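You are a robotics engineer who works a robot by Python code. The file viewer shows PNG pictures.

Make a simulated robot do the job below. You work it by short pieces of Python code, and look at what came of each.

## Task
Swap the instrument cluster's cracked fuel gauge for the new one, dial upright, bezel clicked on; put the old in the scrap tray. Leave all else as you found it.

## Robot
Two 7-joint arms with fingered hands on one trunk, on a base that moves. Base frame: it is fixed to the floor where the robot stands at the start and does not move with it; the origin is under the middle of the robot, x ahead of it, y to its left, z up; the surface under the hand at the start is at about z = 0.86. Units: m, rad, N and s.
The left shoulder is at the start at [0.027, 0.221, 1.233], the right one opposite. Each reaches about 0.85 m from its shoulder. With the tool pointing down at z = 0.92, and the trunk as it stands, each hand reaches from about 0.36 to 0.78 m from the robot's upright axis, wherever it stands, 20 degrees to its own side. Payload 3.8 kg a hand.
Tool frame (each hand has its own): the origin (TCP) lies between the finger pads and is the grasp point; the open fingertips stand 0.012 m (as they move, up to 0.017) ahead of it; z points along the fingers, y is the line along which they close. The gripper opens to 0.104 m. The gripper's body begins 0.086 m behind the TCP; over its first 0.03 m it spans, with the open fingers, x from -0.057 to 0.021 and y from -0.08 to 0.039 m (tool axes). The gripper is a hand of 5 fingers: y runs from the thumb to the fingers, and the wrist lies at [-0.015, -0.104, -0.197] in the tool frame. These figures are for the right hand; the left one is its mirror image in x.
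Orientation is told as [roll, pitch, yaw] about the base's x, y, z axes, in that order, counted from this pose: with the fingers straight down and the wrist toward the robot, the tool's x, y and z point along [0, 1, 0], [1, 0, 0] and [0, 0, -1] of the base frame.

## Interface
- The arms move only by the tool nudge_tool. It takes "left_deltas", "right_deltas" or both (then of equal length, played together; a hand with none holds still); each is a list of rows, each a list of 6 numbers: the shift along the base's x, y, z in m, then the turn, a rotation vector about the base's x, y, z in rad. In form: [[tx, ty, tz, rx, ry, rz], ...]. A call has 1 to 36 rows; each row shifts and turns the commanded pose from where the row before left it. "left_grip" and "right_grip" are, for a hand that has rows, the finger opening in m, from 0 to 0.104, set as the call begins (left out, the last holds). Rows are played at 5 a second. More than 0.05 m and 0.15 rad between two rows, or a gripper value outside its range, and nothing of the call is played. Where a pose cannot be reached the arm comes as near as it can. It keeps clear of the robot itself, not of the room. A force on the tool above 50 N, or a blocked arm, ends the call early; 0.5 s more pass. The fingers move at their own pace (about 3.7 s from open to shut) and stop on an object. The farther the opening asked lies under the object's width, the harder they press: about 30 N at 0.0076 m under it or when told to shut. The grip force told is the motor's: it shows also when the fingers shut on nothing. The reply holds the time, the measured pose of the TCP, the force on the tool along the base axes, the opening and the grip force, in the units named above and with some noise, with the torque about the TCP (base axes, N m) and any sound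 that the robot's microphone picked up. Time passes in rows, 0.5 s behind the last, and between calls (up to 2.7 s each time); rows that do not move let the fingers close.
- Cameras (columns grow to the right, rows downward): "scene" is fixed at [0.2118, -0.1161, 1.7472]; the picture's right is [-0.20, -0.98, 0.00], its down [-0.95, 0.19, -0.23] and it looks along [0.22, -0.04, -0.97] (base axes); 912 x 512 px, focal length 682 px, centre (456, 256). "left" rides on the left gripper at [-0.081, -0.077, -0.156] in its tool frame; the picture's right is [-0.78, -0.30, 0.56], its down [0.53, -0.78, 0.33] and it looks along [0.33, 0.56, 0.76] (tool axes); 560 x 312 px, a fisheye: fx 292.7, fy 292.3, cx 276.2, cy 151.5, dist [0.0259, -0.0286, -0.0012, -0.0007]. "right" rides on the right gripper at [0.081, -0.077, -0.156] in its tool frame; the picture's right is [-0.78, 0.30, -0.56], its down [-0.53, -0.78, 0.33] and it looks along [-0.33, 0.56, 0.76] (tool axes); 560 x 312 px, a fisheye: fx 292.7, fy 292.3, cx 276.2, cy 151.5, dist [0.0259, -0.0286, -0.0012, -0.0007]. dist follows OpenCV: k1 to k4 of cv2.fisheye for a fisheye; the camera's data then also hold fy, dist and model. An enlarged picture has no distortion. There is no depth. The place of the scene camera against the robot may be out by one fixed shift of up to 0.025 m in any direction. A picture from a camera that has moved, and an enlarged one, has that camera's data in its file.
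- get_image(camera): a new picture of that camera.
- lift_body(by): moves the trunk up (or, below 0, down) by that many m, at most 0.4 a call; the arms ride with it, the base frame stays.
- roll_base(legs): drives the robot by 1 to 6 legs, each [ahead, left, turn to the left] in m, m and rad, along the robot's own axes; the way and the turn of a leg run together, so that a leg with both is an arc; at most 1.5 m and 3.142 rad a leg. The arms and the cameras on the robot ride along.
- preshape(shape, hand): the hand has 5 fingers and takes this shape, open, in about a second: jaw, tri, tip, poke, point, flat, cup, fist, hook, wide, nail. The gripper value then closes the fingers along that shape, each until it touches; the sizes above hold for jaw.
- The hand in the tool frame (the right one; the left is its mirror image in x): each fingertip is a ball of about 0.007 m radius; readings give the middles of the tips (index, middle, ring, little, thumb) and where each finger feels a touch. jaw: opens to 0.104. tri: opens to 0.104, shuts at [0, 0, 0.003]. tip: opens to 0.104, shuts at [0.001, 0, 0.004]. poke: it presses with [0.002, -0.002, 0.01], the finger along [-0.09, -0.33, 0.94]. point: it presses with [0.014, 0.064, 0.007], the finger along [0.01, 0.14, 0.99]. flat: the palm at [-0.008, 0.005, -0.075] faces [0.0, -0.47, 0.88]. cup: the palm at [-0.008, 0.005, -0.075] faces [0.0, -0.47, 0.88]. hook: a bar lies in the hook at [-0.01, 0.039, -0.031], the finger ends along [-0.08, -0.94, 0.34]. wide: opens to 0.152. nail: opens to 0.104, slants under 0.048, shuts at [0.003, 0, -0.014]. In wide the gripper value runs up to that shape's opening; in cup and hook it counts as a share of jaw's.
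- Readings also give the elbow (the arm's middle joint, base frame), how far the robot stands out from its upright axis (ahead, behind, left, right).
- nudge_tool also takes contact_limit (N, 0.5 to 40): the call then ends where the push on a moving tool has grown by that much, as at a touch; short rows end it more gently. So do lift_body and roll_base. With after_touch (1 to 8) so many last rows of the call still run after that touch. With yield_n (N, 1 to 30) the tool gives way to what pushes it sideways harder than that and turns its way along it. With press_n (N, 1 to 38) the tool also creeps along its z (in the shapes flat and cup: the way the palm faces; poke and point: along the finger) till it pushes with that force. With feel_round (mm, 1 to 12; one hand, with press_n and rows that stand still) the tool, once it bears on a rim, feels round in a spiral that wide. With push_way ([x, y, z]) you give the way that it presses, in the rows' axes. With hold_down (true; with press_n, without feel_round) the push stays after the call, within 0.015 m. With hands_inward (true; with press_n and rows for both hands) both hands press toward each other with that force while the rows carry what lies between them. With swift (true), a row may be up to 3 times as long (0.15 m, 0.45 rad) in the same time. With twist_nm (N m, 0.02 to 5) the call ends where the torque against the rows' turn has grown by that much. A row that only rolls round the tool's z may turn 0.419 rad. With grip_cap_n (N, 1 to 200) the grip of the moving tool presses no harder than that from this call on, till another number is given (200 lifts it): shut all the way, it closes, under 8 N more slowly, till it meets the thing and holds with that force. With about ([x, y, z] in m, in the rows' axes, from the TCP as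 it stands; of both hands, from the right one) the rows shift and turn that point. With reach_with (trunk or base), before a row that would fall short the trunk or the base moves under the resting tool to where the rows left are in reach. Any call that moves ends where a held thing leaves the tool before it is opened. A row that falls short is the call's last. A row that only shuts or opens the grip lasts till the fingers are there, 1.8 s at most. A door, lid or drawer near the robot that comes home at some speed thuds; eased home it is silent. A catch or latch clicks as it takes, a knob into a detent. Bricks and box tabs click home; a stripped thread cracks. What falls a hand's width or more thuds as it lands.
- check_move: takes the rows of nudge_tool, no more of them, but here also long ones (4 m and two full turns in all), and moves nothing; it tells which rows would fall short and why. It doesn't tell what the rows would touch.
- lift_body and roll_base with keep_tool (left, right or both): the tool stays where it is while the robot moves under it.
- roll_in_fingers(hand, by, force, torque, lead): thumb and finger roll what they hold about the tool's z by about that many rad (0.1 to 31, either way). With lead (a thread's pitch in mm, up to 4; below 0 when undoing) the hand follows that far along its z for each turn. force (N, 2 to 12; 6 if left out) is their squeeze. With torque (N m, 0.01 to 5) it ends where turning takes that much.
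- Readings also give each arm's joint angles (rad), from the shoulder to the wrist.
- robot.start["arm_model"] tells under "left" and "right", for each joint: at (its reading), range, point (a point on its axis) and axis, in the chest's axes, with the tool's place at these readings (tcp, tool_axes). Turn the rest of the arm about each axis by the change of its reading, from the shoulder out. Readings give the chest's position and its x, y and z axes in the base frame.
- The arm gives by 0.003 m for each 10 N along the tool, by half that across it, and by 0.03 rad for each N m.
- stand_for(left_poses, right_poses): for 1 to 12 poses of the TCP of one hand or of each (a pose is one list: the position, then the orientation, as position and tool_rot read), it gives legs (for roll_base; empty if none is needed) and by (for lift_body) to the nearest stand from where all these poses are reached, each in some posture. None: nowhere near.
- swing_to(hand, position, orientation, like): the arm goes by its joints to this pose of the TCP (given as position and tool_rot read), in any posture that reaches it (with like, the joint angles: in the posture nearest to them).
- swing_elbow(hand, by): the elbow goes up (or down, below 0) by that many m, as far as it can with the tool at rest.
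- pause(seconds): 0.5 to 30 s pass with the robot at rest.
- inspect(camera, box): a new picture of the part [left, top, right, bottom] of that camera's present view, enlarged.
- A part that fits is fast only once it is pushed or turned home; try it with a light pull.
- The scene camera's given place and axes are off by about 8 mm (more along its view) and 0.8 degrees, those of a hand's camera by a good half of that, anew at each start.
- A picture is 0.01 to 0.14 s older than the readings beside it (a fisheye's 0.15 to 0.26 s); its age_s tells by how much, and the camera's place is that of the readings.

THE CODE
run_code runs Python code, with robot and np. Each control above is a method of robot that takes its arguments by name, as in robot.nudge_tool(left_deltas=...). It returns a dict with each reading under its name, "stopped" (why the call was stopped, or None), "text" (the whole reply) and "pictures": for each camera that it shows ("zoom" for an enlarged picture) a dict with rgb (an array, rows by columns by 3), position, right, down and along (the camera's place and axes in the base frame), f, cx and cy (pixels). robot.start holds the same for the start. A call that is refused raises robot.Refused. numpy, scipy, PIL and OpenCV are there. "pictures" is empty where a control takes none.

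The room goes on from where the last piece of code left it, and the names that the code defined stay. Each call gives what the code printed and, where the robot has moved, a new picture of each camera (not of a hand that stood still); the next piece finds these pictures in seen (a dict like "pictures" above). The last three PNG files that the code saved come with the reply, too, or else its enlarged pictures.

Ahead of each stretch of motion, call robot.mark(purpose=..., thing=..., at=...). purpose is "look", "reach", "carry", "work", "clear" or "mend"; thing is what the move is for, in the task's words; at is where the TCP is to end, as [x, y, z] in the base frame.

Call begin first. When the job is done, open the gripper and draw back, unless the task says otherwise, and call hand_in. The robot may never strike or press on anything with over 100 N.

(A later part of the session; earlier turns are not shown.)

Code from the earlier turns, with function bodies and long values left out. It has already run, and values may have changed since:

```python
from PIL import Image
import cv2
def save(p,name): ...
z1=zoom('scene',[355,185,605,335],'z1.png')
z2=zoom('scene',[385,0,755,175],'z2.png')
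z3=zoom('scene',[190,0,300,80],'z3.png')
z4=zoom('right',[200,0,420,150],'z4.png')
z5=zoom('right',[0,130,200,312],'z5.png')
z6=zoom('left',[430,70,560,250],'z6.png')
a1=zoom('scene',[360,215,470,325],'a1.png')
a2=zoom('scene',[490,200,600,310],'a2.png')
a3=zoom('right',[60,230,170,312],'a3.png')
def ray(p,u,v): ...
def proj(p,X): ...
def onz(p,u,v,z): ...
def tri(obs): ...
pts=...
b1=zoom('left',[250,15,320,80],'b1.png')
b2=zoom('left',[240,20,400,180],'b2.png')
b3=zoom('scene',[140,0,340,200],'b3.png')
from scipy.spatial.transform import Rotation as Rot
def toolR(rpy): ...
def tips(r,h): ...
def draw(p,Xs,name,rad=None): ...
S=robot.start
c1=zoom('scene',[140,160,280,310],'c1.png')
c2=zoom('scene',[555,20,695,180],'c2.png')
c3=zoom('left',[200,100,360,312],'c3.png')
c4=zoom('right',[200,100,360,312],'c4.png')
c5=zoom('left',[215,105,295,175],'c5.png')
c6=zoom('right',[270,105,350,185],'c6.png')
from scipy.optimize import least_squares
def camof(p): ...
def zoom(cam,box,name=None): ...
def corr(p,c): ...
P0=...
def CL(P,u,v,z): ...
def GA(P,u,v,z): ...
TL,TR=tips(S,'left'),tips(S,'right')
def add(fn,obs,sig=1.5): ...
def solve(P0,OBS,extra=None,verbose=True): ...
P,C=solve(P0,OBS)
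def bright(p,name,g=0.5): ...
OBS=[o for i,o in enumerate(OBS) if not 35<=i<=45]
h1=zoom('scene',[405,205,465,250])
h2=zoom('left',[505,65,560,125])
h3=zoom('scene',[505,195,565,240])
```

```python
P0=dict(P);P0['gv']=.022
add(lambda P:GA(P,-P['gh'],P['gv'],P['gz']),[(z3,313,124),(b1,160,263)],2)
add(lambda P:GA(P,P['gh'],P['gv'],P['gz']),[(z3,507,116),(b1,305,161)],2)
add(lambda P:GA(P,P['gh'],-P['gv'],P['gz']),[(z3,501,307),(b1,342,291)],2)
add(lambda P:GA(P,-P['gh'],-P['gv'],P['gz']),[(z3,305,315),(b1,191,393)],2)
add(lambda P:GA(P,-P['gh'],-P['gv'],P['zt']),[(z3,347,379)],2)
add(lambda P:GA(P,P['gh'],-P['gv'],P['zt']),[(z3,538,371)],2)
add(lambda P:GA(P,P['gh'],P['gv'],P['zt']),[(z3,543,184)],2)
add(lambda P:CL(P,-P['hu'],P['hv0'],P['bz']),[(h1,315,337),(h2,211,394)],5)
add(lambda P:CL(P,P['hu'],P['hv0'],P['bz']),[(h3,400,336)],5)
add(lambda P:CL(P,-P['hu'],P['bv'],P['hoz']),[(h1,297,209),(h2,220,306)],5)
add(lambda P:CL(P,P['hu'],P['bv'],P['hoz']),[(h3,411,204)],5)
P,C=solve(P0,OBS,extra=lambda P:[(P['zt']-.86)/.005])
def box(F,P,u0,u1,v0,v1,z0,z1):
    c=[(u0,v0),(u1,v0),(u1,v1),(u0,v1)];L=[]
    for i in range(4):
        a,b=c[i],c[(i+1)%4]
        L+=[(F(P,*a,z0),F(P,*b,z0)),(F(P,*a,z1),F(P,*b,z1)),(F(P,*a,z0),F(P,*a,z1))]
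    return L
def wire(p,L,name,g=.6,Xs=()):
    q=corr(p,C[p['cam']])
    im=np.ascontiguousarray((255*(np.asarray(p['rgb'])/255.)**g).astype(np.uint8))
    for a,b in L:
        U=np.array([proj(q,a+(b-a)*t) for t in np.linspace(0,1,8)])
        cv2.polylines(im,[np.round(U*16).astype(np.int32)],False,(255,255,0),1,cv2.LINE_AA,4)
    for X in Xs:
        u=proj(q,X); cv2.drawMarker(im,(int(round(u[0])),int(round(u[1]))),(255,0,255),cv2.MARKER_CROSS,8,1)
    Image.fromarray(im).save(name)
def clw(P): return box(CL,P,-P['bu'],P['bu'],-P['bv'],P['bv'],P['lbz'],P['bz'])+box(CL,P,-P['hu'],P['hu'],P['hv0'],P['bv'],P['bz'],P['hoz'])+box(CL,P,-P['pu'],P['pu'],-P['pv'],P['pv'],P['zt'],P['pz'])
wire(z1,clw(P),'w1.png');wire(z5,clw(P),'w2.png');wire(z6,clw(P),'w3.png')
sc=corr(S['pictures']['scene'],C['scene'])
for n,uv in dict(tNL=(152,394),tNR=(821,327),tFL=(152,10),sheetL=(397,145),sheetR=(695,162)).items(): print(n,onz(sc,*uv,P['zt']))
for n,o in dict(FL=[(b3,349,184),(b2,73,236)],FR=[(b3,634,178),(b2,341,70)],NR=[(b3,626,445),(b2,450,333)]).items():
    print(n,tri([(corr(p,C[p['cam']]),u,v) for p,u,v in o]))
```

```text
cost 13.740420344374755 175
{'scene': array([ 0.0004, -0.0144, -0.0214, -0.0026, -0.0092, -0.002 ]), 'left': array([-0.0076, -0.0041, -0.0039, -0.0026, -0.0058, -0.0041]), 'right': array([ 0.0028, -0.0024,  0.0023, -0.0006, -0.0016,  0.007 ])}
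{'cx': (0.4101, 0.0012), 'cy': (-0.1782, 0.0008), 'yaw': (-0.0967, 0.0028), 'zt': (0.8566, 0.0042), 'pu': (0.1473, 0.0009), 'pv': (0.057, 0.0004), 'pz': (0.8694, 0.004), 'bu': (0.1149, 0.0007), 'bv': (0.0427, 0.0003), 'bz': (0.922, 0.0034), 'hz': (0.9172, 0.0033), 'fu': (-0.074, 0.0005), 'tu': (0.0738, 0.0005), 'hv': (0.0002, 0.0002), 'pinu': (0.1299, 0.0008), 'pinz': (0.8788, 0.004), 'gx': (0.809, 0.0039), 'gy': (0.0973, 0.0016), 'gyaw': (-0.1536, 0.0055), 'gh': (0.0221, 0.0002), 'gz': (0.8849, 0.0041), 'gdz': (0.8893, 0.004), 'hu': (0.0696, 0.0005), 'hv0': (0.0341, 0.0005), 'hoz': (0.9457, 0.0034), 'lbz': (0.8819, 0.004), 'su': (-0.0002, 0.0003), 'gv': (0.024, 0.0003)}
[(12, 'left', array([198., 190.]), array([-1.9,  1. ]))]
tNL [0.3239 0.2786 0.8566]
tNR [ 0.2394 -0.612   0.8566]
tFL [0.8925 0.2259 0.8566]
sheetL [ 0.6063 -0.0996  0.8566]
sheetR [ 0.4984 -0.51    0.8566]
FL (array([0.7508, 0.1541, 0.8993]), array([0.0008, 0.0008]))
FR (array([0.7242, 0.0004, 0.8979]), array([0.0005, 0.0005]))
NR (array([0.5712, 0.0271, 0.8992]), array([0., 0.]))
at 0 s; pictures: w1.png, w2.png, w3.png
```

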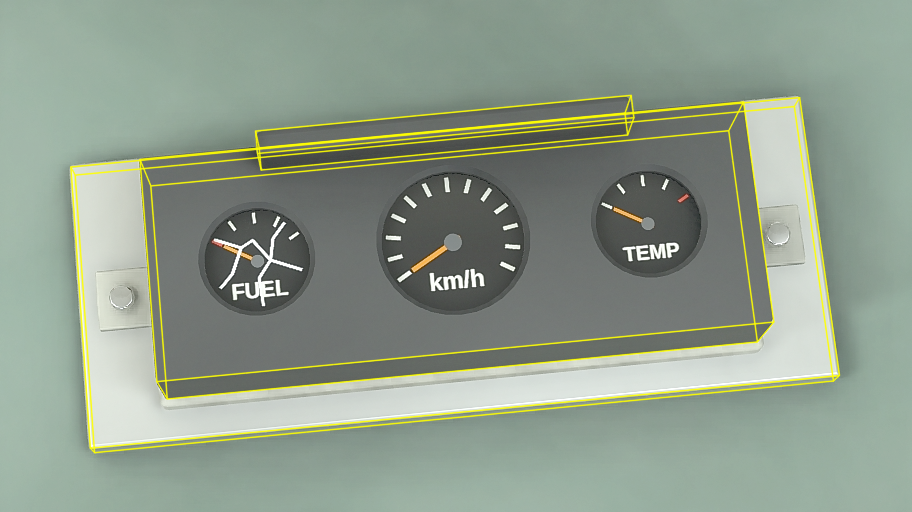

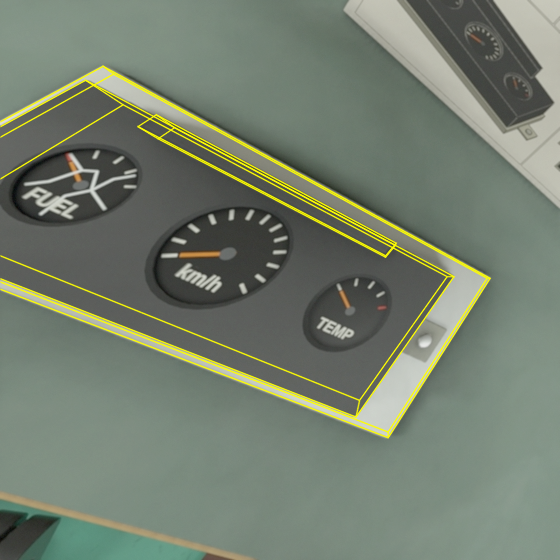

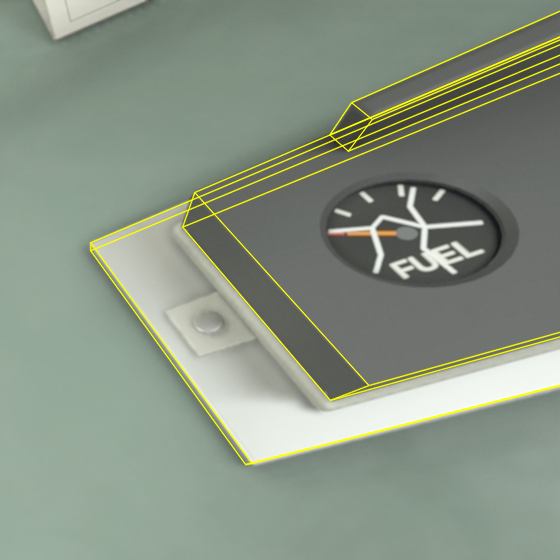

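```python
def tric(o): return tri([(corr(p,C[p['cam']]),u,v) for p,u,v in o])
def intool(r,h,X): return toolR(r[h+'_tool_rot']).T@(X-np.array(r[h+'_position']))
for n,o in dict(dip=[(c1,475,102),(c5,376,205)],pip=[(c1,457,106),(c5,269,161)]).items():
    X,e=tric(o);print(n,intool(S,'left',X),e)
old=CL(P,P['fu'],0,.905);new=GA(P,0,0,.877);tray=np.array([.661,.0906,.885]);bez=CL(P,0,0,.91)
print(old,new,bez)
r=robot.stand_for(left_poses=[list(old)+[0,0,P['yaw']],list(old+[0,0,.08])+[0,0,P['yaw']],list(new)+[0,0,P['gyaw']],list(new+[0,0,.08])+[0,0,P['gyaw']],list(tray)+[0,0,-.17]],
  right_poses=[list(bez)+[0,0,P['yaw']],list(bez+[0,0,.08])+[0,0,P['yaw']],[.40,-.45,1.0,0,0,P['yaw']]])
print(r)
for n,X,y in (('old',old,P['yaw']),('new',new,P['gyaw']),('tray',tray,-.17)):
    print(n,robot.check_move(left_deltas=[list(X-S['left_position'])+[0,0,y]])['text'])
print(robot.check_move(right_deltas=[list(bez+[0,0,.08]-S['right_position'])+[0,0,P['yaw']],[0,0,-.08,0,0,0]])['text'])
```

```text
dip [-0.0156  0.0503 -0.0151] [0.0001 0.0001]
pip [-0.018   0.0402 -0.04  ] [0.0005 0.0005]
[ 0.4172 -0.1045  0.905 ] [0.809  0.0973 0.877 ] [ 0.4101 -0.1782  0.91  ]
{'stopped': None, 'text': 'legs: [[0.075, 0.0, 0.0], [0.0, 0.0, -0.524]]\nby: -0.1', 'legs': [[0.075, 0.0, 0.0], [0.0, 0.0, -0.524]], 'by': -0.1, 'pictures': {}}
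old every row is in reach
left fingertips at the last pose, as now bent (base frame): [[0.473, -0.116, 0.901], [0.476, -0.099, 0.9], [0.478, -0.082, 0.904], [0.477, -0.067, 0.923], [0.357, -0.099, 0.902]]
new left hand would fall short: row 1 (row 1: the arm is stretched; short by 0.084 m and 0.035 rad; the last pose is in reach with the trunk moved by -0.2 m; with reach_with the robot looks for a place from which the rows are in reach)
left fingertips at the last pose, as now bent (base frame): [[0.864, 0.083, 0.873], [0.868, 0.099, 0.872], [0.871, 0.116, 0.876], [0.871, 0.131, 0.895], [0.749, 0.107, 0.874]]
tray every row is in reach
left fingertips at the last pose, as now bent (base frame): [[0.716, 0.075, 0.881], [0.72, 0.092, 0.88], [0.724, 0.108, 0.884], [0.723, 0.124, 0.903], [0.602, 0.101, 0.882]]
every row is in reach
right fingertips at the last pose, as now bent (base frame): [[0.468, -0.178, 0.908], [0.467, -0.195, 0.907], [0.465, -0.212, 0.911], [0.462, -0.226, 0.93], [0.351, -0.172, 0.909]]
at 0 s; pictures: scene
```

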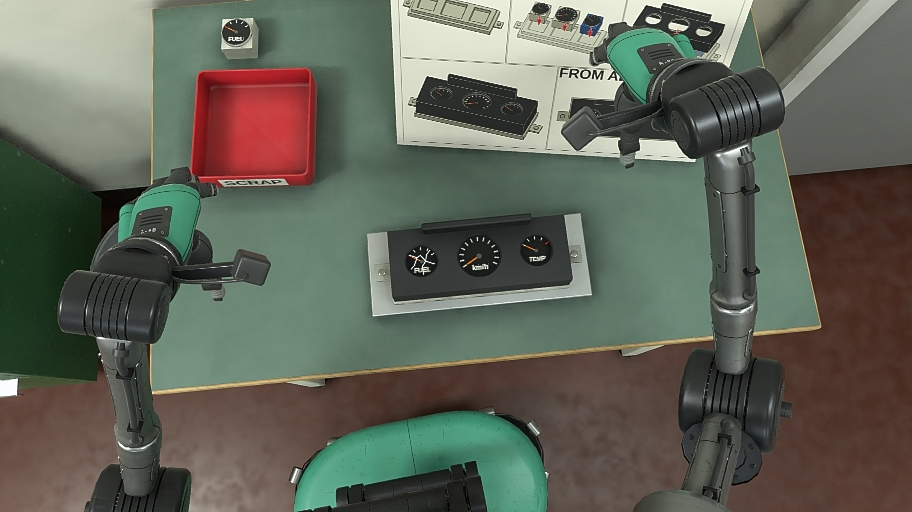

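```python
AM=S['arm_model']
def fk(h,q):
    m=AM[h];R=np.eye(3);t=np.zeros(3);pts_=[]
    for i in range(7):
        a=np.array(m['axis'][i]);p=np.array(m['point'][i]);Ri=Rot.from_rotvec(a/np.linalg.norm(a)*(q[i]-m['at'][i])).as_matrix()
        pts_.append(R@p+t)
        t=t+R@(p-Ri@p);R=R@Ri
    return R@np.array(m['tcp'])+t,R@np.array(m['tool_axes']).T,pts_
def chest(b):
    Rz=Rot.from_euler('z',b[2]).as_matrix()
    return Rz@np.array(S['chest position'])+[b[0],b[1],0],Rz@np.array(S['chest axes']).T
def ik(h,X,yaw,b):
    cp,cR=chest(b);Xt=cR.T@(X-cp);Rt=cR.T@toolR([0,0,yaw]);rg=np.array(AM[h]['range'])
    def f(q):
        x,R,_=fk(h,q);m=np.minimum(q-rg[:,0],rg[:,1]-q)
        return np.r_[(x-Xt)*100,Rot.from_matrix(R@Rt.T).as_rotvec()*30,.1*np.maximum(0,.5-m),.01*(q-AM[h]['at'])]
    s=least_squares(f,np.clip(AM[h]['at'],rg[:,0]+.02,rg[:,1]-.02),bounds=(rg[:,0],rg[:,1]),max_nfev=60)
    x,R,pp=fk(h,s.x)
    return round(float(np.linalg.norm(x-Xt)),4),s.x.round(2),(cp+cR@pp[3]).round(3)
hood=CL(P,0,.0384,.937)
for b in ([0,0,0],[0.0,0,-.52],[.04,0,-.35],[.07,0,-.2],[.11,0,0]):
    print(b)
    for n,h,X,y in (('old','left',old,P['yaw']),('oldup','left',old+[0,0,.06],P['yaw']),('new','left',new,P['gyaw']),('hood','right',hood,P['yaw']),('hoodup','right',hood+[0,0,.07],P['yaw']),('park','right',np.array([.42,-.46,1.01]),P['yaw'])):
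        print('  ',n,*ik(h,X,y,b))
for n,uv,z in (('baseFR',(540,432),.15),('baseF',(450,411),.25),('baseFL',(292,472),.15),('baseFL2',(333,439),.15),('legL',(325,386),0),('legL2',(287,384),.5),('legR',(622,355),0),('knee',(410,473),.6)):
    print(n,onz(sc,*uv,z))
zoom('scene',[250,330,700,512],'base.png');
```

```text
[0, 0, 0]
   old 0.0 [ 0.68  0.07 -1.12  1.78  0.04 -1.66  1.05] [0.21  0.216 1.003]
   oldup 0.0 [ 0.78  0.03 -1.07  1.85  0.11 -1.8   1.02] [0.231 0.206 1.022]
   new 0.0646 [ 1.29 -0.08 -0.6   0.19  0.49 -0.65  0.07] [0.31  0.182 1.16 ]
   hood 0.0 [ 0.36  0.72 -0.5   2.22  0.35 -1.56  0.83] [ 0.12  -0.402  1.022]
   hoodup 0.0 [ 0.56  0.76 -0.5   2.27  0.51 -1.72  0.87] [ 0.157 -0.411  1.05 ]
   park 0.0 [-0.04  0.79  0.54  2.03  0.87 -1.53  0.07] [ 0.034 -0.439  1.037]
[0.0, 0, -0.52]
   old 0.0 [ 0.06  0.02 -0.45  2.18 -0.47 -1.71  0.7 ] [0.155 0.159 0.941]
   oldup 0.0 [ 0.16 -0.07 -0.43  2.25 -0.52 -1.87  0.57] [0.167 0.121 0.947]
   new 0.0 [ 0.89  0.44  0.03  0.77  0.25 -1.    0.04] [0.383 0.181 1.077]
   hood 0.0 [ 0.75  0.2  -0.92  1.77  0.34 -1.46  0.59] [ 0.071 -0.334  1.021]
   hoodup 0.0 [ 1.02  0.27 -1.02  1.82  0.57 -1.54  0.74] [ 0.101 -0.373  1.08 ]
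   park 0.0 [ 0.78  0.42 -0.32  1.59  0.68 -1.5  -0.05] [ 0.033 -0.401  1.049]
[0.04, 0, -0.35]
   old 0.0 [ 0.1  -0.01 -0.67  2.13 -0.49 -1.73  0.74] [0.167 0.168 0.943]
   oldup 0.0 [ 0.17 -0.11 -0.66  2.2  -0.54 -1.88  0.61] [0.178 0.132 0.95 ]
   new 0.0 [ 0.91  0.3  -0.13  0.83  0.24 -1.03  0.1 ] [0.386 0.198 1.07 ]
   hood 0.0 [ 0.6   0.46 -0.83  2.08  0.32 -1.55  0.72] [ 0.101 -0.373  1.01 ]
   hoodup 0.0 [ 0.87  0.53 -0.91  2.13  0.55 -1.65  0.85] [ 0.14  -0.405  1.065]
   park 0.0 [ 0.46  0.72 -0.07  1.91  0.82 -1.51  0.06] [ 0.032 -0.435  1.042]
[0.07, 0, -0.2]
   old 0.0 [ 0.13 -0.04 -0.85  2.09 -0.49 -1.73  0.76] [0.173 0.172 0.944]
   oldup 0.0 [ 0.2  -0.13 -0.83  2.16 -0.52 -1.89  0.66] [0.189 0.141 0.953]
   new 0.0 [ 0.95  0.16 -0.25  0.8   0.22 -1.02  0.12] [0.388 0.204 1.073]
   hood 0.0 [ 0.46  0.7  -0.74  2.31  0.34 -1.58  0.88] [ 0.13  -0.413  1.024]
   hoodup 0.0 [ 0.69  0.72 -0.75  2.36  0.54 -1.73  0.93] [ 0.17  -0.425  1.057]
   park 0.0 [ 0.04  0.81  0.36  2.11  0.91 -1.52  0.08] [ 0.033 -0.44   1.038]
[0.11, 0, 0]
   old 0.0 [ 0.12 -0.08 -1.04  2.05 -0.51 -1.72  0.76] [0.171 0.172 0.946]
   oldup 0.0 [ 0.17 -0.19 -1.03  2.12 -0.54 -1.88  0.65] [0.185 0.141 0.955]
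   new 0.0 [ 1.04  0.08 -0.63  0.75  0.41 -0.97  0.24] [0.394 0.227 1.09 ]
   hood 0.0168 [-0.2  -0.04 -0.15  2.51 -0.2  -1.65  0.13] [ 0.092 -0.206  0.944]
   hoodup 0.0292 [ 0.22  0.41 -0.26  2.51  0.21 -2.01  0.58] [ 0.211 -0.33   0.971]
   park 0.0 [-0.47  0.63  0.96  2.32  1.03 -1.53 -0.  ] [ 0.04  -0.411  1.033]
baseFR [ 0.1458 -0.2866  0.15  ]
baseF [ 0.2311 -0.0939  0.25  ]
baseFL [0.1677 0.2869 0.15  ]
baseFL2 [0.2217 0.1841 0.15  ]
legL [0.3553 0.2123 0.    ]
legL2 [0.3343 0.1871 0.5   ]
legR [ 0.286  -0.5513  0.    ]
knee [ 0.1437 -0.0161  0.6   ]
at 0 s; pictures: base.png
```

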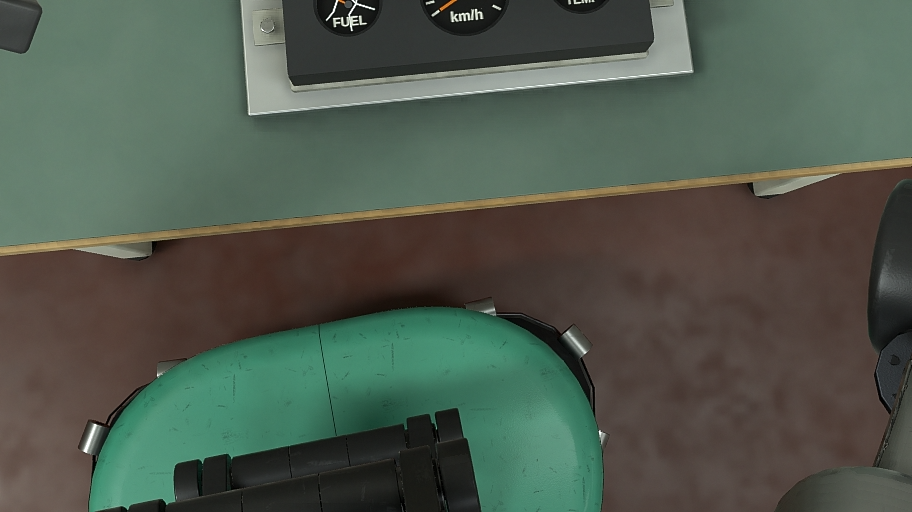

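```python
LAST=dict(S)
def upd(r):
    for k,v in r.items():
        if k not in('pictures','text'): LAST[k]=v
    return r
def show(r,h):
    print('t',r.get('time'),'stopped',r['stopped'])
    for k in ('position','tool_rot','force','ft_torque','grip_width','grasp_force','fingertips','joint angles'): print(' ',k,r.get(h+'_'+k))
    for l in r['text'].split('\n'):
        if not l.startswith(('left_','right_','time','chest','stands','trunk','robot x')) or 'touch' in l or 'mean' in l: print('  >',l)
def path_rows(W,rv=np.zeros(3),vmax=.04,wmax=.12,turn_end=1.0,nmin=3,blend=.03):
    W=[np.array(w,float) for w in W];Q=[W[0]]
    for i in range(1,len(W)-1):
        a,b,c=W[i-1:i+2];la,lc=np.linalg.norm(a-b),np.linalg.norm(c-b)
        p0=b+(a-b)/la*min(blend,la/2);p2=b+(c-b)/lc*min(blend,lc/2)
        Q+=[(1-t)**2*p0+2*t*(1-t)*b+t*t*p2 for t in np.linspace(0,1,12)]
    Q=np.array(Q+[W[-1]]);s=np.r_[0,np.cumsum(np.linalg.norm(np.diff(Q,axis=0),axis=1)+1e-12)]
    n=int(min(36,max(nmin,np.ceil(1.5*s[-1]/vmax),np.ceil(1.5*np.linalg.norm(rv)/wmax/turn_end))))
    t=np.linspace(0,1,n+1);e=3*t**2-2*t**3
    X=np.array([np.interp(e*s[-1],s,Q[:,k]) for k in range(3)]).T
    tt=np.clip(t/turn_end,0,1);er=3*tt**2-2*tt**3
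    return [list(map(float,np.r_[X[i+1]-X[i],np.array(rv)*(er[i+1]-er[i])])) for i in range(n)]
def rows_to(h,W,rpy=None,**k):
    rv=np.zeros(3) if rpy is None else Rot.from_matrix(toolR(rpy)@toolR(LAST[h+'_tool_rot']).T).as_rotvec()
    return path_rows([LAST[h+'_position']]+list(W),rv,**k)
def play(h,rows,grip=None,**k):
    a={h+'_deltas':rows}
    if grip is not None: a[h+'_grip']=grip
    r=upd(robot.nudge_tool(**a,**k));show(r,h);return r
tgt=CL(P,0,.0384,.978)
robot.mark(purpose='reach',thing='bezel',at=list(map(float,CL(P,0,.0384,.937))))
r=upd(robot.preshape(shape='tri',hand='right'));print(r['right_fingertips'])
r=play('right',rows_to('right',[tgt+[0,0,.04],tgt],[0,0,P['yaw']],nmin=11),grip=.036)
print(r['text'])
```

```text
[[0.0078, 0.0572, 0.0025], [-0.0088, 0.0591, 0.0041], [-0.0249, -0.007, -0.0494], [-0.0359, -0.0097, -0.0555], [0.0004, -0.0589, 0.0022]]
t 3.5 stopped None
  position [0.4473, -0.1818, 0.978]
  tool_rot [0.003, -0.001, -0.1]
  force [0.5, -0.3, -0.2]
  ft_torque [-0.03, 0.0, 0.0]
  grip_width 0.0367
  grasp_force 0.1
  fingertips [[0.0085, 0.0254, 0.0041], [-0.0086, 0.0256, 0.0029], [-0.025, -0.0071, -0.0546], [-0.0373, -0.0073, -0.0616], [0.0005, -0.0252, 0.0029]]
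  joint angles [0.349, 0.529, -0.346, 2.255, 0.288, -1.735, 0.656]
  > right joints allow a turn about the tool's z of: [0.349, -4.014]
time: 3.5
left_position: [0.4551, 0.1147, 1.0506]
left_tool_rot: [0.001, -0.001, -0.001]
left_force: [0.4, -0.3, -0.5]
left_ft_torque: [-0.02, 0.01, 0.0]
left_grip_width: 0.1036
left_grasp_force: 0.1
left_shape: jaw
left_fingertips: [[-0.0062, 0.0578, 0.003], [0.0107, 0.0596, 0.0046], [0.028, 0.0604, -0.0004], [0.0427, 0.0572, -0.0187], [0.0006, -0.0596, 0.0023]]
left_joint angles: [0.529, 0.113, -0.346, 2.203, 0.051, -1.997, 0.382]
left_elbow: [0.1837, 0.2435, 0.9878]
right_position: [0.4473, -0.1818, 0.978]
right_tool_rot: [0.003, -0.001, -0.1]
right_force: [0.5, -0.3, -0.2]
right_ft_torque: [-0.03, 0.0, 0.0]
right_grip_width: 0.0367
right_grasp_force: 0.1
right_shape: tri
right_fingertips: [[0.0085, 0.0254, 0.0041], [-0.0086, 0.0256, 0.0029], [-0.025, -0.0071, -0.0546], [-0.0373, -0.0073, -0.0616], [0.0005, -0.0252, 0.0029]]
right_joint angles: [0.349, 0.529, -0.346, 2.255, 0.288, -1.735, 0.656]
right_elbow: [0.1265, -0.359, 0.9959]
right joints allow a turn about the tool's z of: [0.349, -4.014]
trunk travel left (down, up): [-0.307, 0.15]
robot x, y, heading: [-0.0024, -0.0008, -0.001]
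stands out: [0.53, 0.316, 0.307, 0.431]
chest position: [-0.0114, 0.0009, 1.2359]
chest axes: [[0.9982, 0.0, -0.0605], [0.0, 1.0, 0.0], [0.0605, 0.0, 0.9982]]
at 4 s; pictures: scene, right
```

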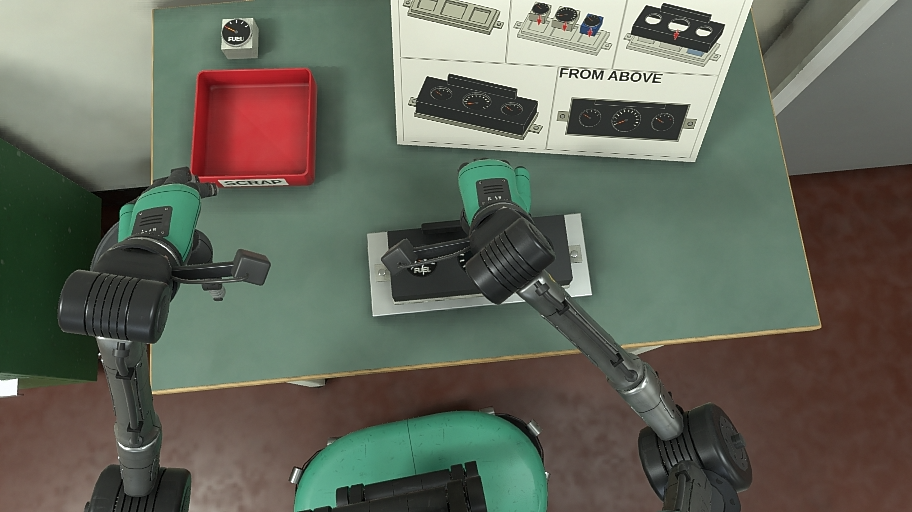

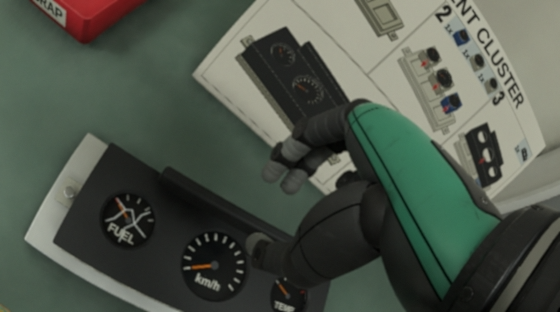

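```python
zoom('scene',[500,0,760,160],'s.png')
d1=zoom('right',[15,120,195,290]);bright(d1,'d1.png',.6)
d2=zoom('right',[160,150,330,312]);bright(d2,'d2.png',.6)
for p in (d1,d2):
    q=corr(p,C['right']);print(p['position'])
    for n,X in dict(fuel=CL(P,P['fu'],0,P['hz']),spd=CL(P,0,0,P['hz']),temp=CL(P,P['tu'],0,P['hz']),pFL=CL(P,-P['pu'],P['pv'],P['pz']),pNL=CL(P,-P['pu'],-P['pv'],P['pz']),bFL=CL(P,-P['bu'],P['bv'],P['bz']),bNL=CL(P,-P['bu'],-P['bv'],P['bz']),pin=CL(P,-P['pinu'],0,P['pinz'])).items(): print(n,proj(q,X))
r=robot.get_image(camera='right');print(r.keys());print(r['text'])
```

```text
[ 0.3772 -0.0939  1.135 ]
fuel [425.0742 255.0643]
spd [589.9422 330.4556]
temp [720.5499 390.1803]
pFL [335.093   90.5643]
pNL [103.0511 333.2841]
bFL [391.5658 108.9684]
bNL [210.5123 323.2138]
pin [280.1504 207.8878]
[ 0.3772 -0.0939  1.135 ]
fuel [-76.4958 223.6493]
spd [202.7184 351.3291]
temp [423.9106 452.4764]
pFL [-228.8844  -54.9417]
pNL [-621.8616  356.1193]
bFL [-133.2442  -23.7731]
bNL [-439.8695  339.0646]
pin [-321.933  143.753]
dict_keys(['stopped', 'text', 'taken', 'pictures'])
taken
at 4 s; pictures: s.png, d1.png, d2.png
```

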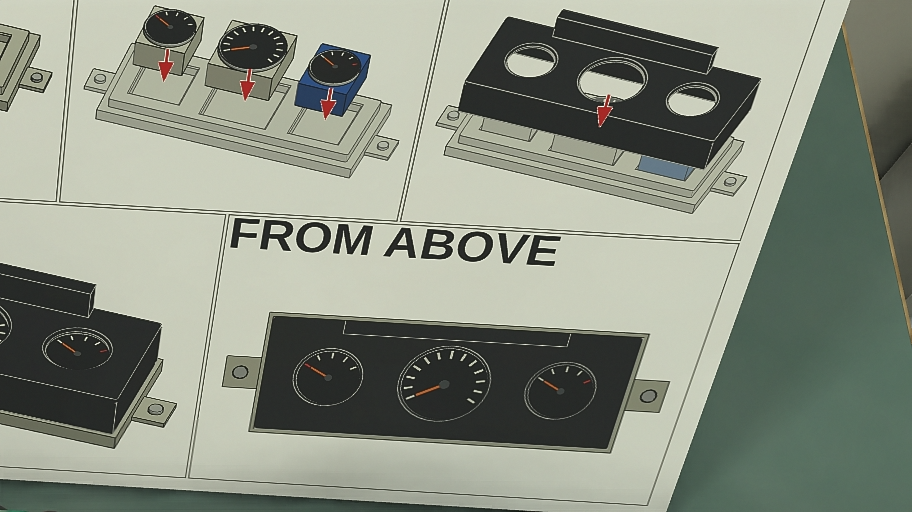

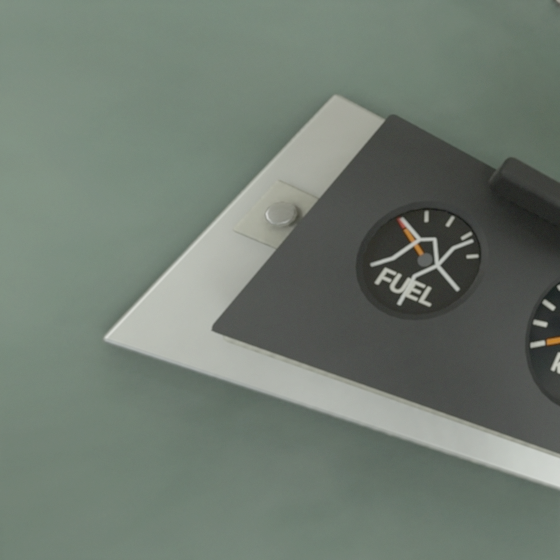

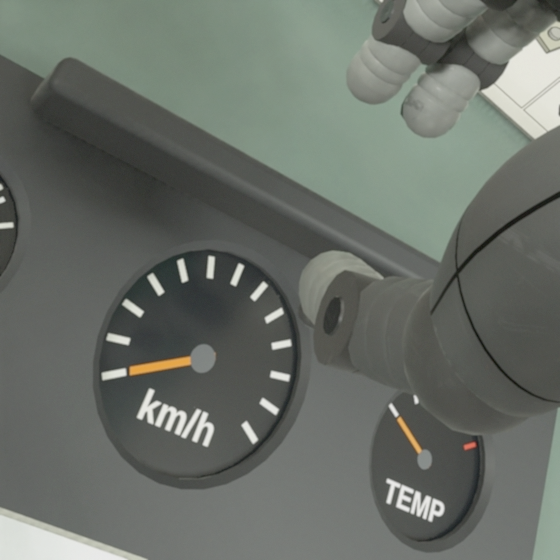

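```python
F=dict(fuel=lambda P:CL(P,P['fu'],P['hv'],P['hz']),spd=lambda P:CL(P,P['su'],P['hv'],P['hz']),temp=lambda P:CL(P,P['tu'],P['hv'],P['hz']),
 pinL=lambda P:CL(P,-P['pinu'],0,P['pinz']),pinR=lambda P:CL(P,P['pinu'],0,P['pinz']))
for n,(a,b) in dict(FL=(-1,1),NL=(-1,-1),FR=(1,1),NR=(1,-1)).items():
    F['p'+n]=lambda P,a=a,b=b:CL(P,a*P['pu'],b*P['pv'],P['pz'])
    F['b'+n]=lambda P,a=a,b=b:CL(P,a*P['bu'],b*P['bv'],P['bz'])
add(F['fuel'],[(d1,425,260)],1);add(F['spd'],[(d2,203,358)],1);add(F['temp'],[(d2,424,459)],1)
add(F['pFL'],[(d1,335,94)]);add(F['pNL'],[(d1,103,339)]);add(F['bFL'],[(d1,391,112)]);add(F['bNL'],[(d1,210,330)]);add(F['pinL'],[(d1,280,212)])
T=tips(LAST,'right')
add(lambda P,X=T[0]:X,[(d2,375,76)],4);add(lambda P,X=T[1]:X,[(d2,429,110)],4);add(lambda P,X=T[4]:X,[(d2,334,286)],6)
P,C=solve(P,OBS,extra=lambda P:[(P['zt']-.86)/.005])
print(CL(P,0,(P['hv0']+P['bv'])/2,P['bz']+.015))
wire(d2,clw(P),'w1.png',Xs=T)
```

```text
cost 20.692683393432866 197
{'scene': array([ 0.0007, -0.018 , -0.0218, -0.0082, -0.0089, -0.0042]), 'left': array([-0.0076, -0.0051, -0.0056, -0.0077, -0.0054, -0.0008]), 'right': array([ 0.0029, -0.0043,  0.0024, -0.0057, -0.0043,  0.0006])}
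{'cx': (0.4086, 0.0008), 'cy': (-0.1786, 0.0007), 'yaw': (-0.0942, 0.0025), 'zt': (0.8577, 0.0037), 'pu': (0.1473, 0.0004), 'pv': (0.0571, 0.0003), 'pz': (0.869, 0.002), 'bu': (0.1148, 0.0003), 'bv': (0.0427, 0.0002), 'bz': (0.9225, 0.0016), 'hz': (0.9178, 0.0013), 'fu': (-0.074, 0.0003), 'tu': (0.0737, 0.0003), 'hv': (0.0002, 0.0002), 'pinu': (0.13, 0.0004), 'pinz': (0.8786, 0.002), 'gx': (0.8048, 0.0032), 'gy': (0.0969, 0.0014), 'gyaw': (-0.1533, 0.0055), 'gh': (0.022, 0.0002), 'gz': (0.886, 0.0036), 'gdz': (0.8905, 0.0036), 'hu': (0.0696, 0.0003), 'hv0': (0.0342, 0.0005), 'hoz': (0.9465, 0.0018), 'lbz': (0.882, 0.0021), 'su': (-0.0002, 0.0002), 'gv': (0.0238, 0.0002)}
[(12, 'left', array([198., 190.]), array([-1.7,  1.2])), (39, 'right', array([122., 231.]), array([0.8, 1.6]))]
[ 0.4469 -0.1822  0.9375]
at 4 s; pictures: w1.png
```

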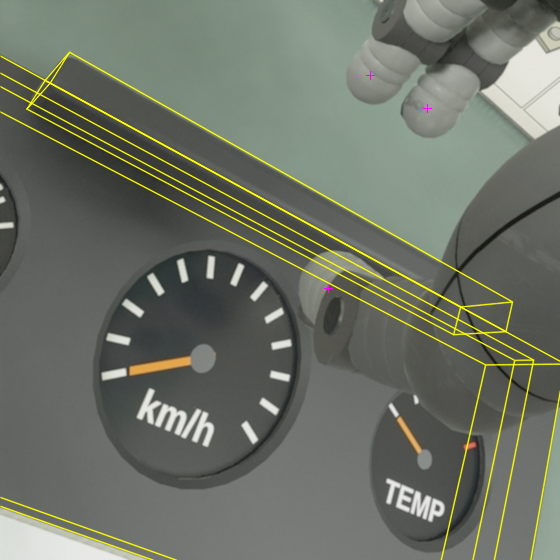

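```python
G=CL(P,0,(P['hv0']+P['bv'])/2,P['bz']+.0145)
r=play('right',rows_to('right',[G],[0,0,P['yaw']],nmin=6),grip=.026,contact_limit=6)
if not r['stopped']:
    r=play('right',[[0]*6]*4,grip=0.0)
GRASP=dict(LAST)
e1=zoom('right',[0,70,200,270]);bright(e1,'e1.png',.6)
e2=zoom('right',[160,120,340,300]);bright(e2,'e2.png',.6)
e3=zoom('left',[430,60,560,250]);bright(e3,'e3.png',.6)
```

```text
t 5.7 stopped None
  position [0.4468, -0.1815, 0.9379]
  tool_rot [-0.007, 0.002, -0.09]
  force [0.0, 0.7, -0.3]
  ft_torque [-0.01, -0.01, 0.0]
  grip_width 0.0251
  grasp_force 0.0
  fingertips [[0.0093, 0.0199, 0.0035], [-0.0087, 0.0198, 0.0035], [-0.0253, -0.0069, -0.0557], [-0.0364, -0.0083, -0.0623], [-0.0002, -0.0209, 0.0033]]
  joint angles [0.262, 0.546, -0.37, 2.217, 0.239, -1.614, 0.661]
  > right joints allow a turn about the tool's z of: [0.698, -4.014]
t 8.2 stopped None
  position [0.4464, -0.1813, 0.9376]
  tool_rot [-0.005, 0.002, -0.088]
  force [0.2, 2.1, -1.1]
  ft_torque [0.0, -0.08, 0.02]
  grip_width 0.0028
  grasp_force 29.7
  fingertips [[0.0065, 0.0107, 0.0049], [-0.0108, 0.0106, 0.0043], [-0.0246, -0.0044, -0.0648], [-0.0368, -0.0057, -0.0699], [-0.0009, -0.0091, 0.0034]]
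  joint angles [0.26, 0.546, -0.37, 2.215, 0.239, -1.611, 0.66]
  > left_mean force: [0.07, -0.11, 0.04]
  > right_mean force: [0.4, 0.83, 0.07]
  > right_touch: [[0.0067, 0.0061, 0.0058], [-0.0103, 0.0051, 0.0037], -, -, [-0.0009, -0.0038, 0.003]]
  > right joints allow a turn about the tool's z of: [0.698, -4.014]
at 8 s; pictures: scene, right, e1.png, e2.png, e3.png
```

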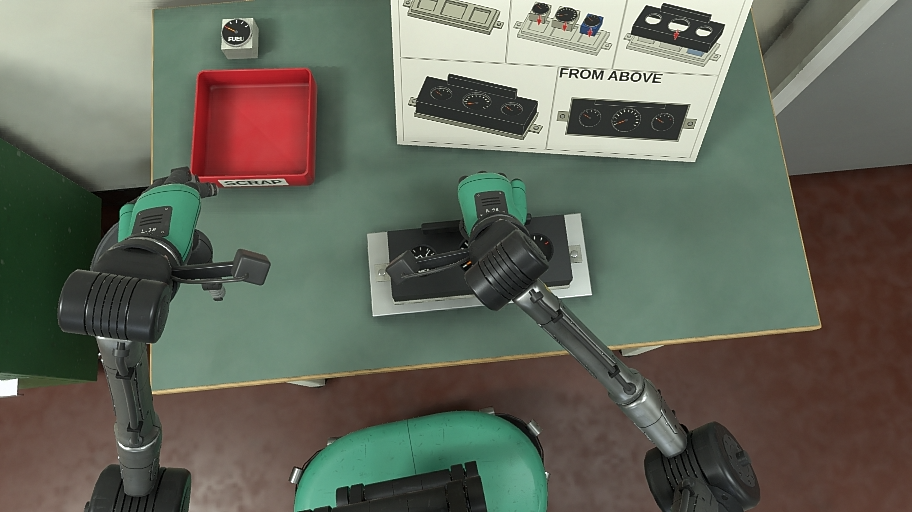

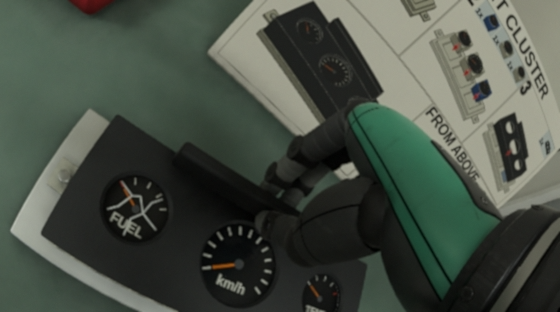

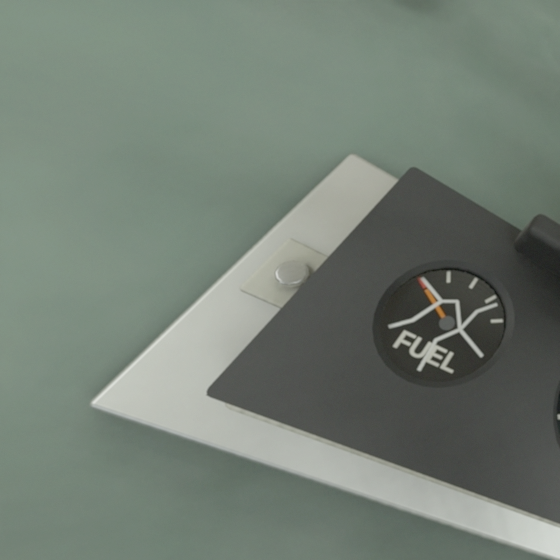

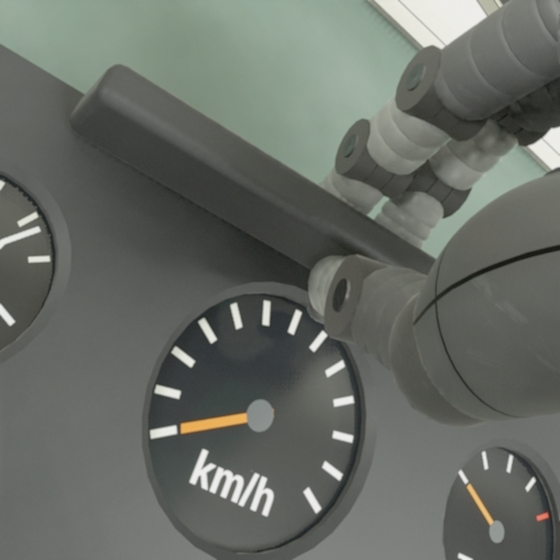

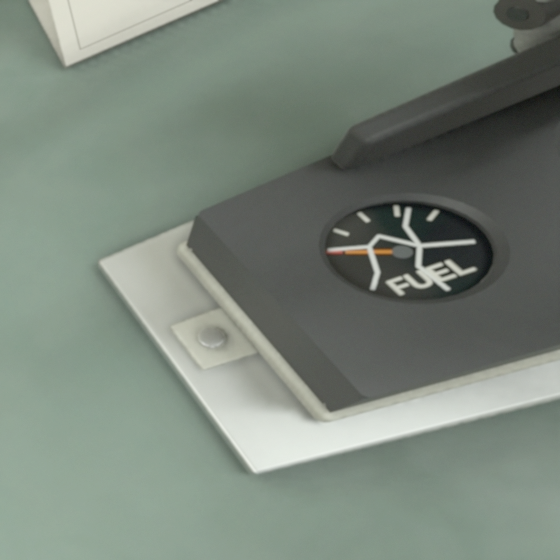

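```python
robot.mark(purpose='work',thing='bezel',at=list(map(float,G+[0,0,.06])))
r=play('right',[[0,0,.0015,0,0,0]]*8,contact_limit=32)
f1=zoom('right',[0,70,200,270]);bright(f1,'e1.png',.6)
f2=zoom('right',[160,120,340,300]);bright(f2,'e2.png',.6)
f3=zoom('left',[430,60,560,250]);bright(f3,'e3.png',.6)
```

```text
t 11.0 stopped None
  position [0.4473, -0.1826, 0.949]
  tool_rot [-0.007, 0.0, -0.09]
  force [-0.3, -0.1, -1.2]
  ft_torque [-0.02, -0.03, 0.01]
  grip_width 0.0027
  grasp_force 29.8
  fingertips [[0.0065, 0.0107, 0.0049], [-0.0108, 0.0106, 0.0043], [-0.0246, -0.0038, -0.0657], [-0.0373, -0.0063, -0.0709], [-0.0011, -0.0091, 0.0017]]
  joint angles [0.286, 0.541, -0.363, 2.229, 0.253, -1.651, 0.656]
  > right_touch: [[0.0076, 0.0065, 0.0045], [-0.0106, 0.0058, 0.0039], -, -, [-0.0008, -0.0042, 0.0041]]
  > right joints allow a turn about the tool's z of: [1.047, -4.014]
  > heard: pop
at 11 s; pictures: scene, right, e1.png, e2.png, e3.png
```

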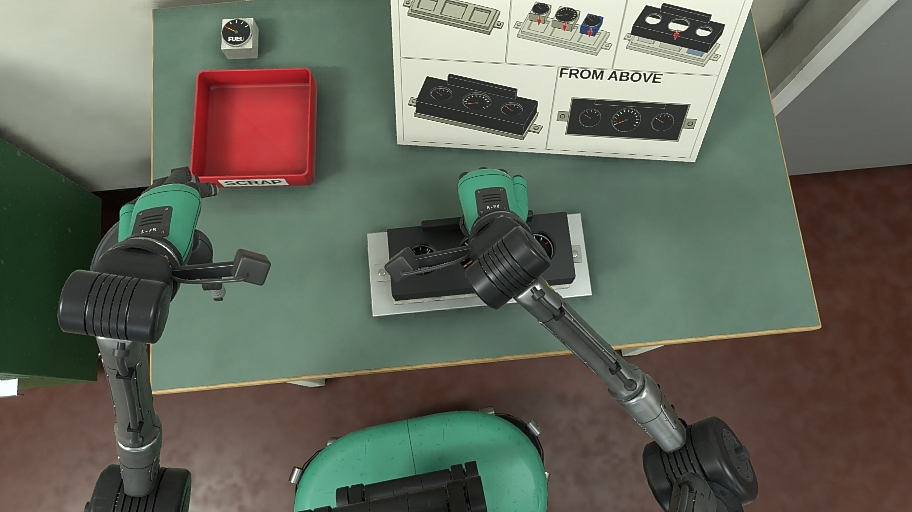

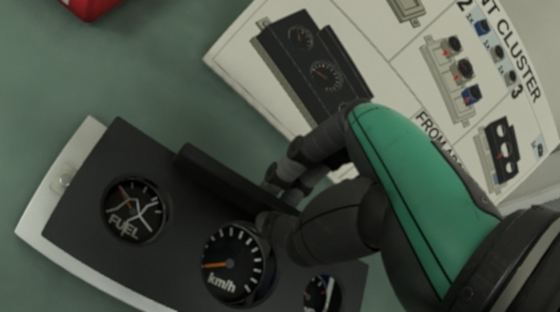

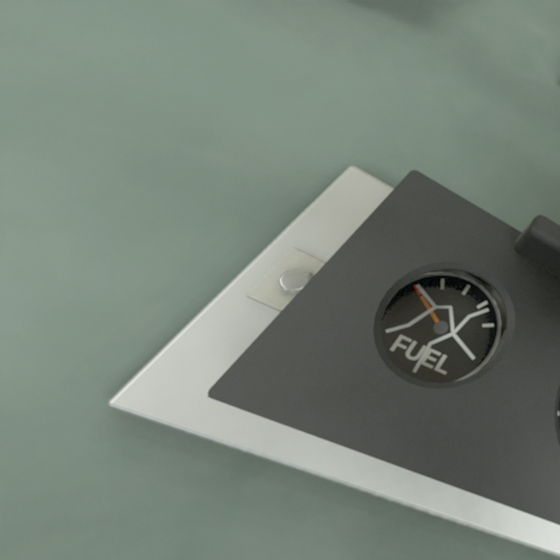

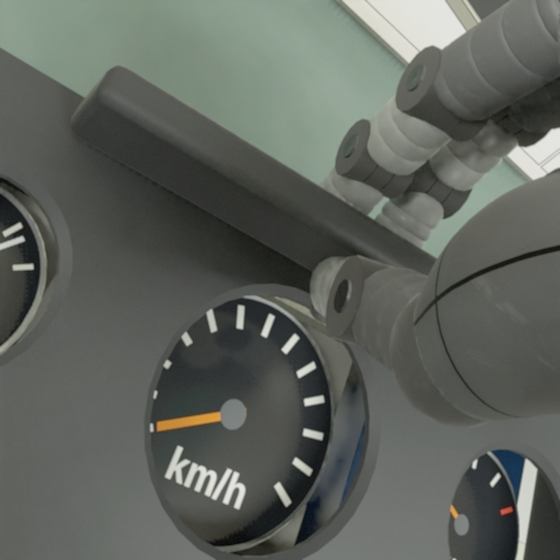

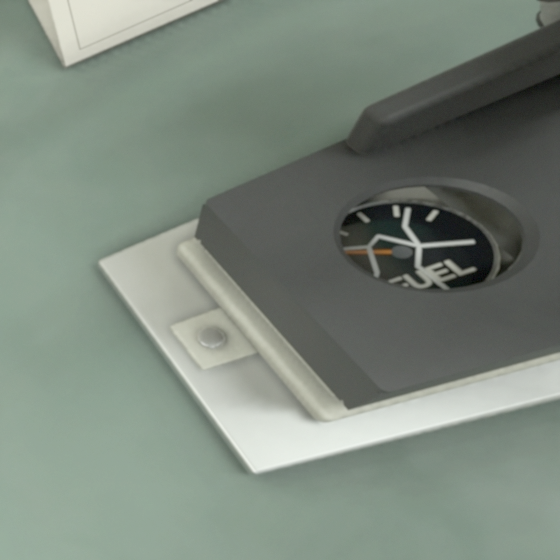

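```python
PARK=CL(P,.23,.0384,1.005)
robot.mark(purpose='carry',thing='bezel',at=list(map(float,PARK)))
p=np.array(LAST['right_position'])
r=play('right',rows_to('right',[[p[0],p[1],1.005],PARK],None,nmin=16,blend=.02))
g1=zoom('scene',[365,220,465,320],'g1.png')
g2=zoom('scene',[355,185,605,335],'g2.png')
g3=zoom('left',[470,90,560,220],'g3.png')
```

```text
t 14.7 stopped None
  position [0.4247, -0.4101, 1.0046]
  tool_rot [-0.007, 0.0, -0.09]
  force [0.2, -0.2, -1.3]
  ft_torque [0.0, 0.0, 0.03]
  grip_width 0.0044
  grasp_force 29.9
  fingertips [[0.0062, 0.0082, 0.004], [-0.0151, 0.0096, 0.0029], [-0.0246, -0.0038, -0.0657], [-0.0373, -0.0063, -0.0709], [-0.0037, -0.0102, 0.0015]]
  joint angles [0.014, 0.723, 0.429, 2.135, 0.759, -1.576, 0.159]
  > right_touch: [[0.0062, 0.0052, 0.0042], [-0.0149, 0.0058, 0.0032], -, -, [-0.0041, -0.0051, 0.0023]]
  > right joints allow a turn about the tool's z of: [1.222, -3.316]
at 15 s; pictures: scene, right, g1.png, g2.png, g3.png
```

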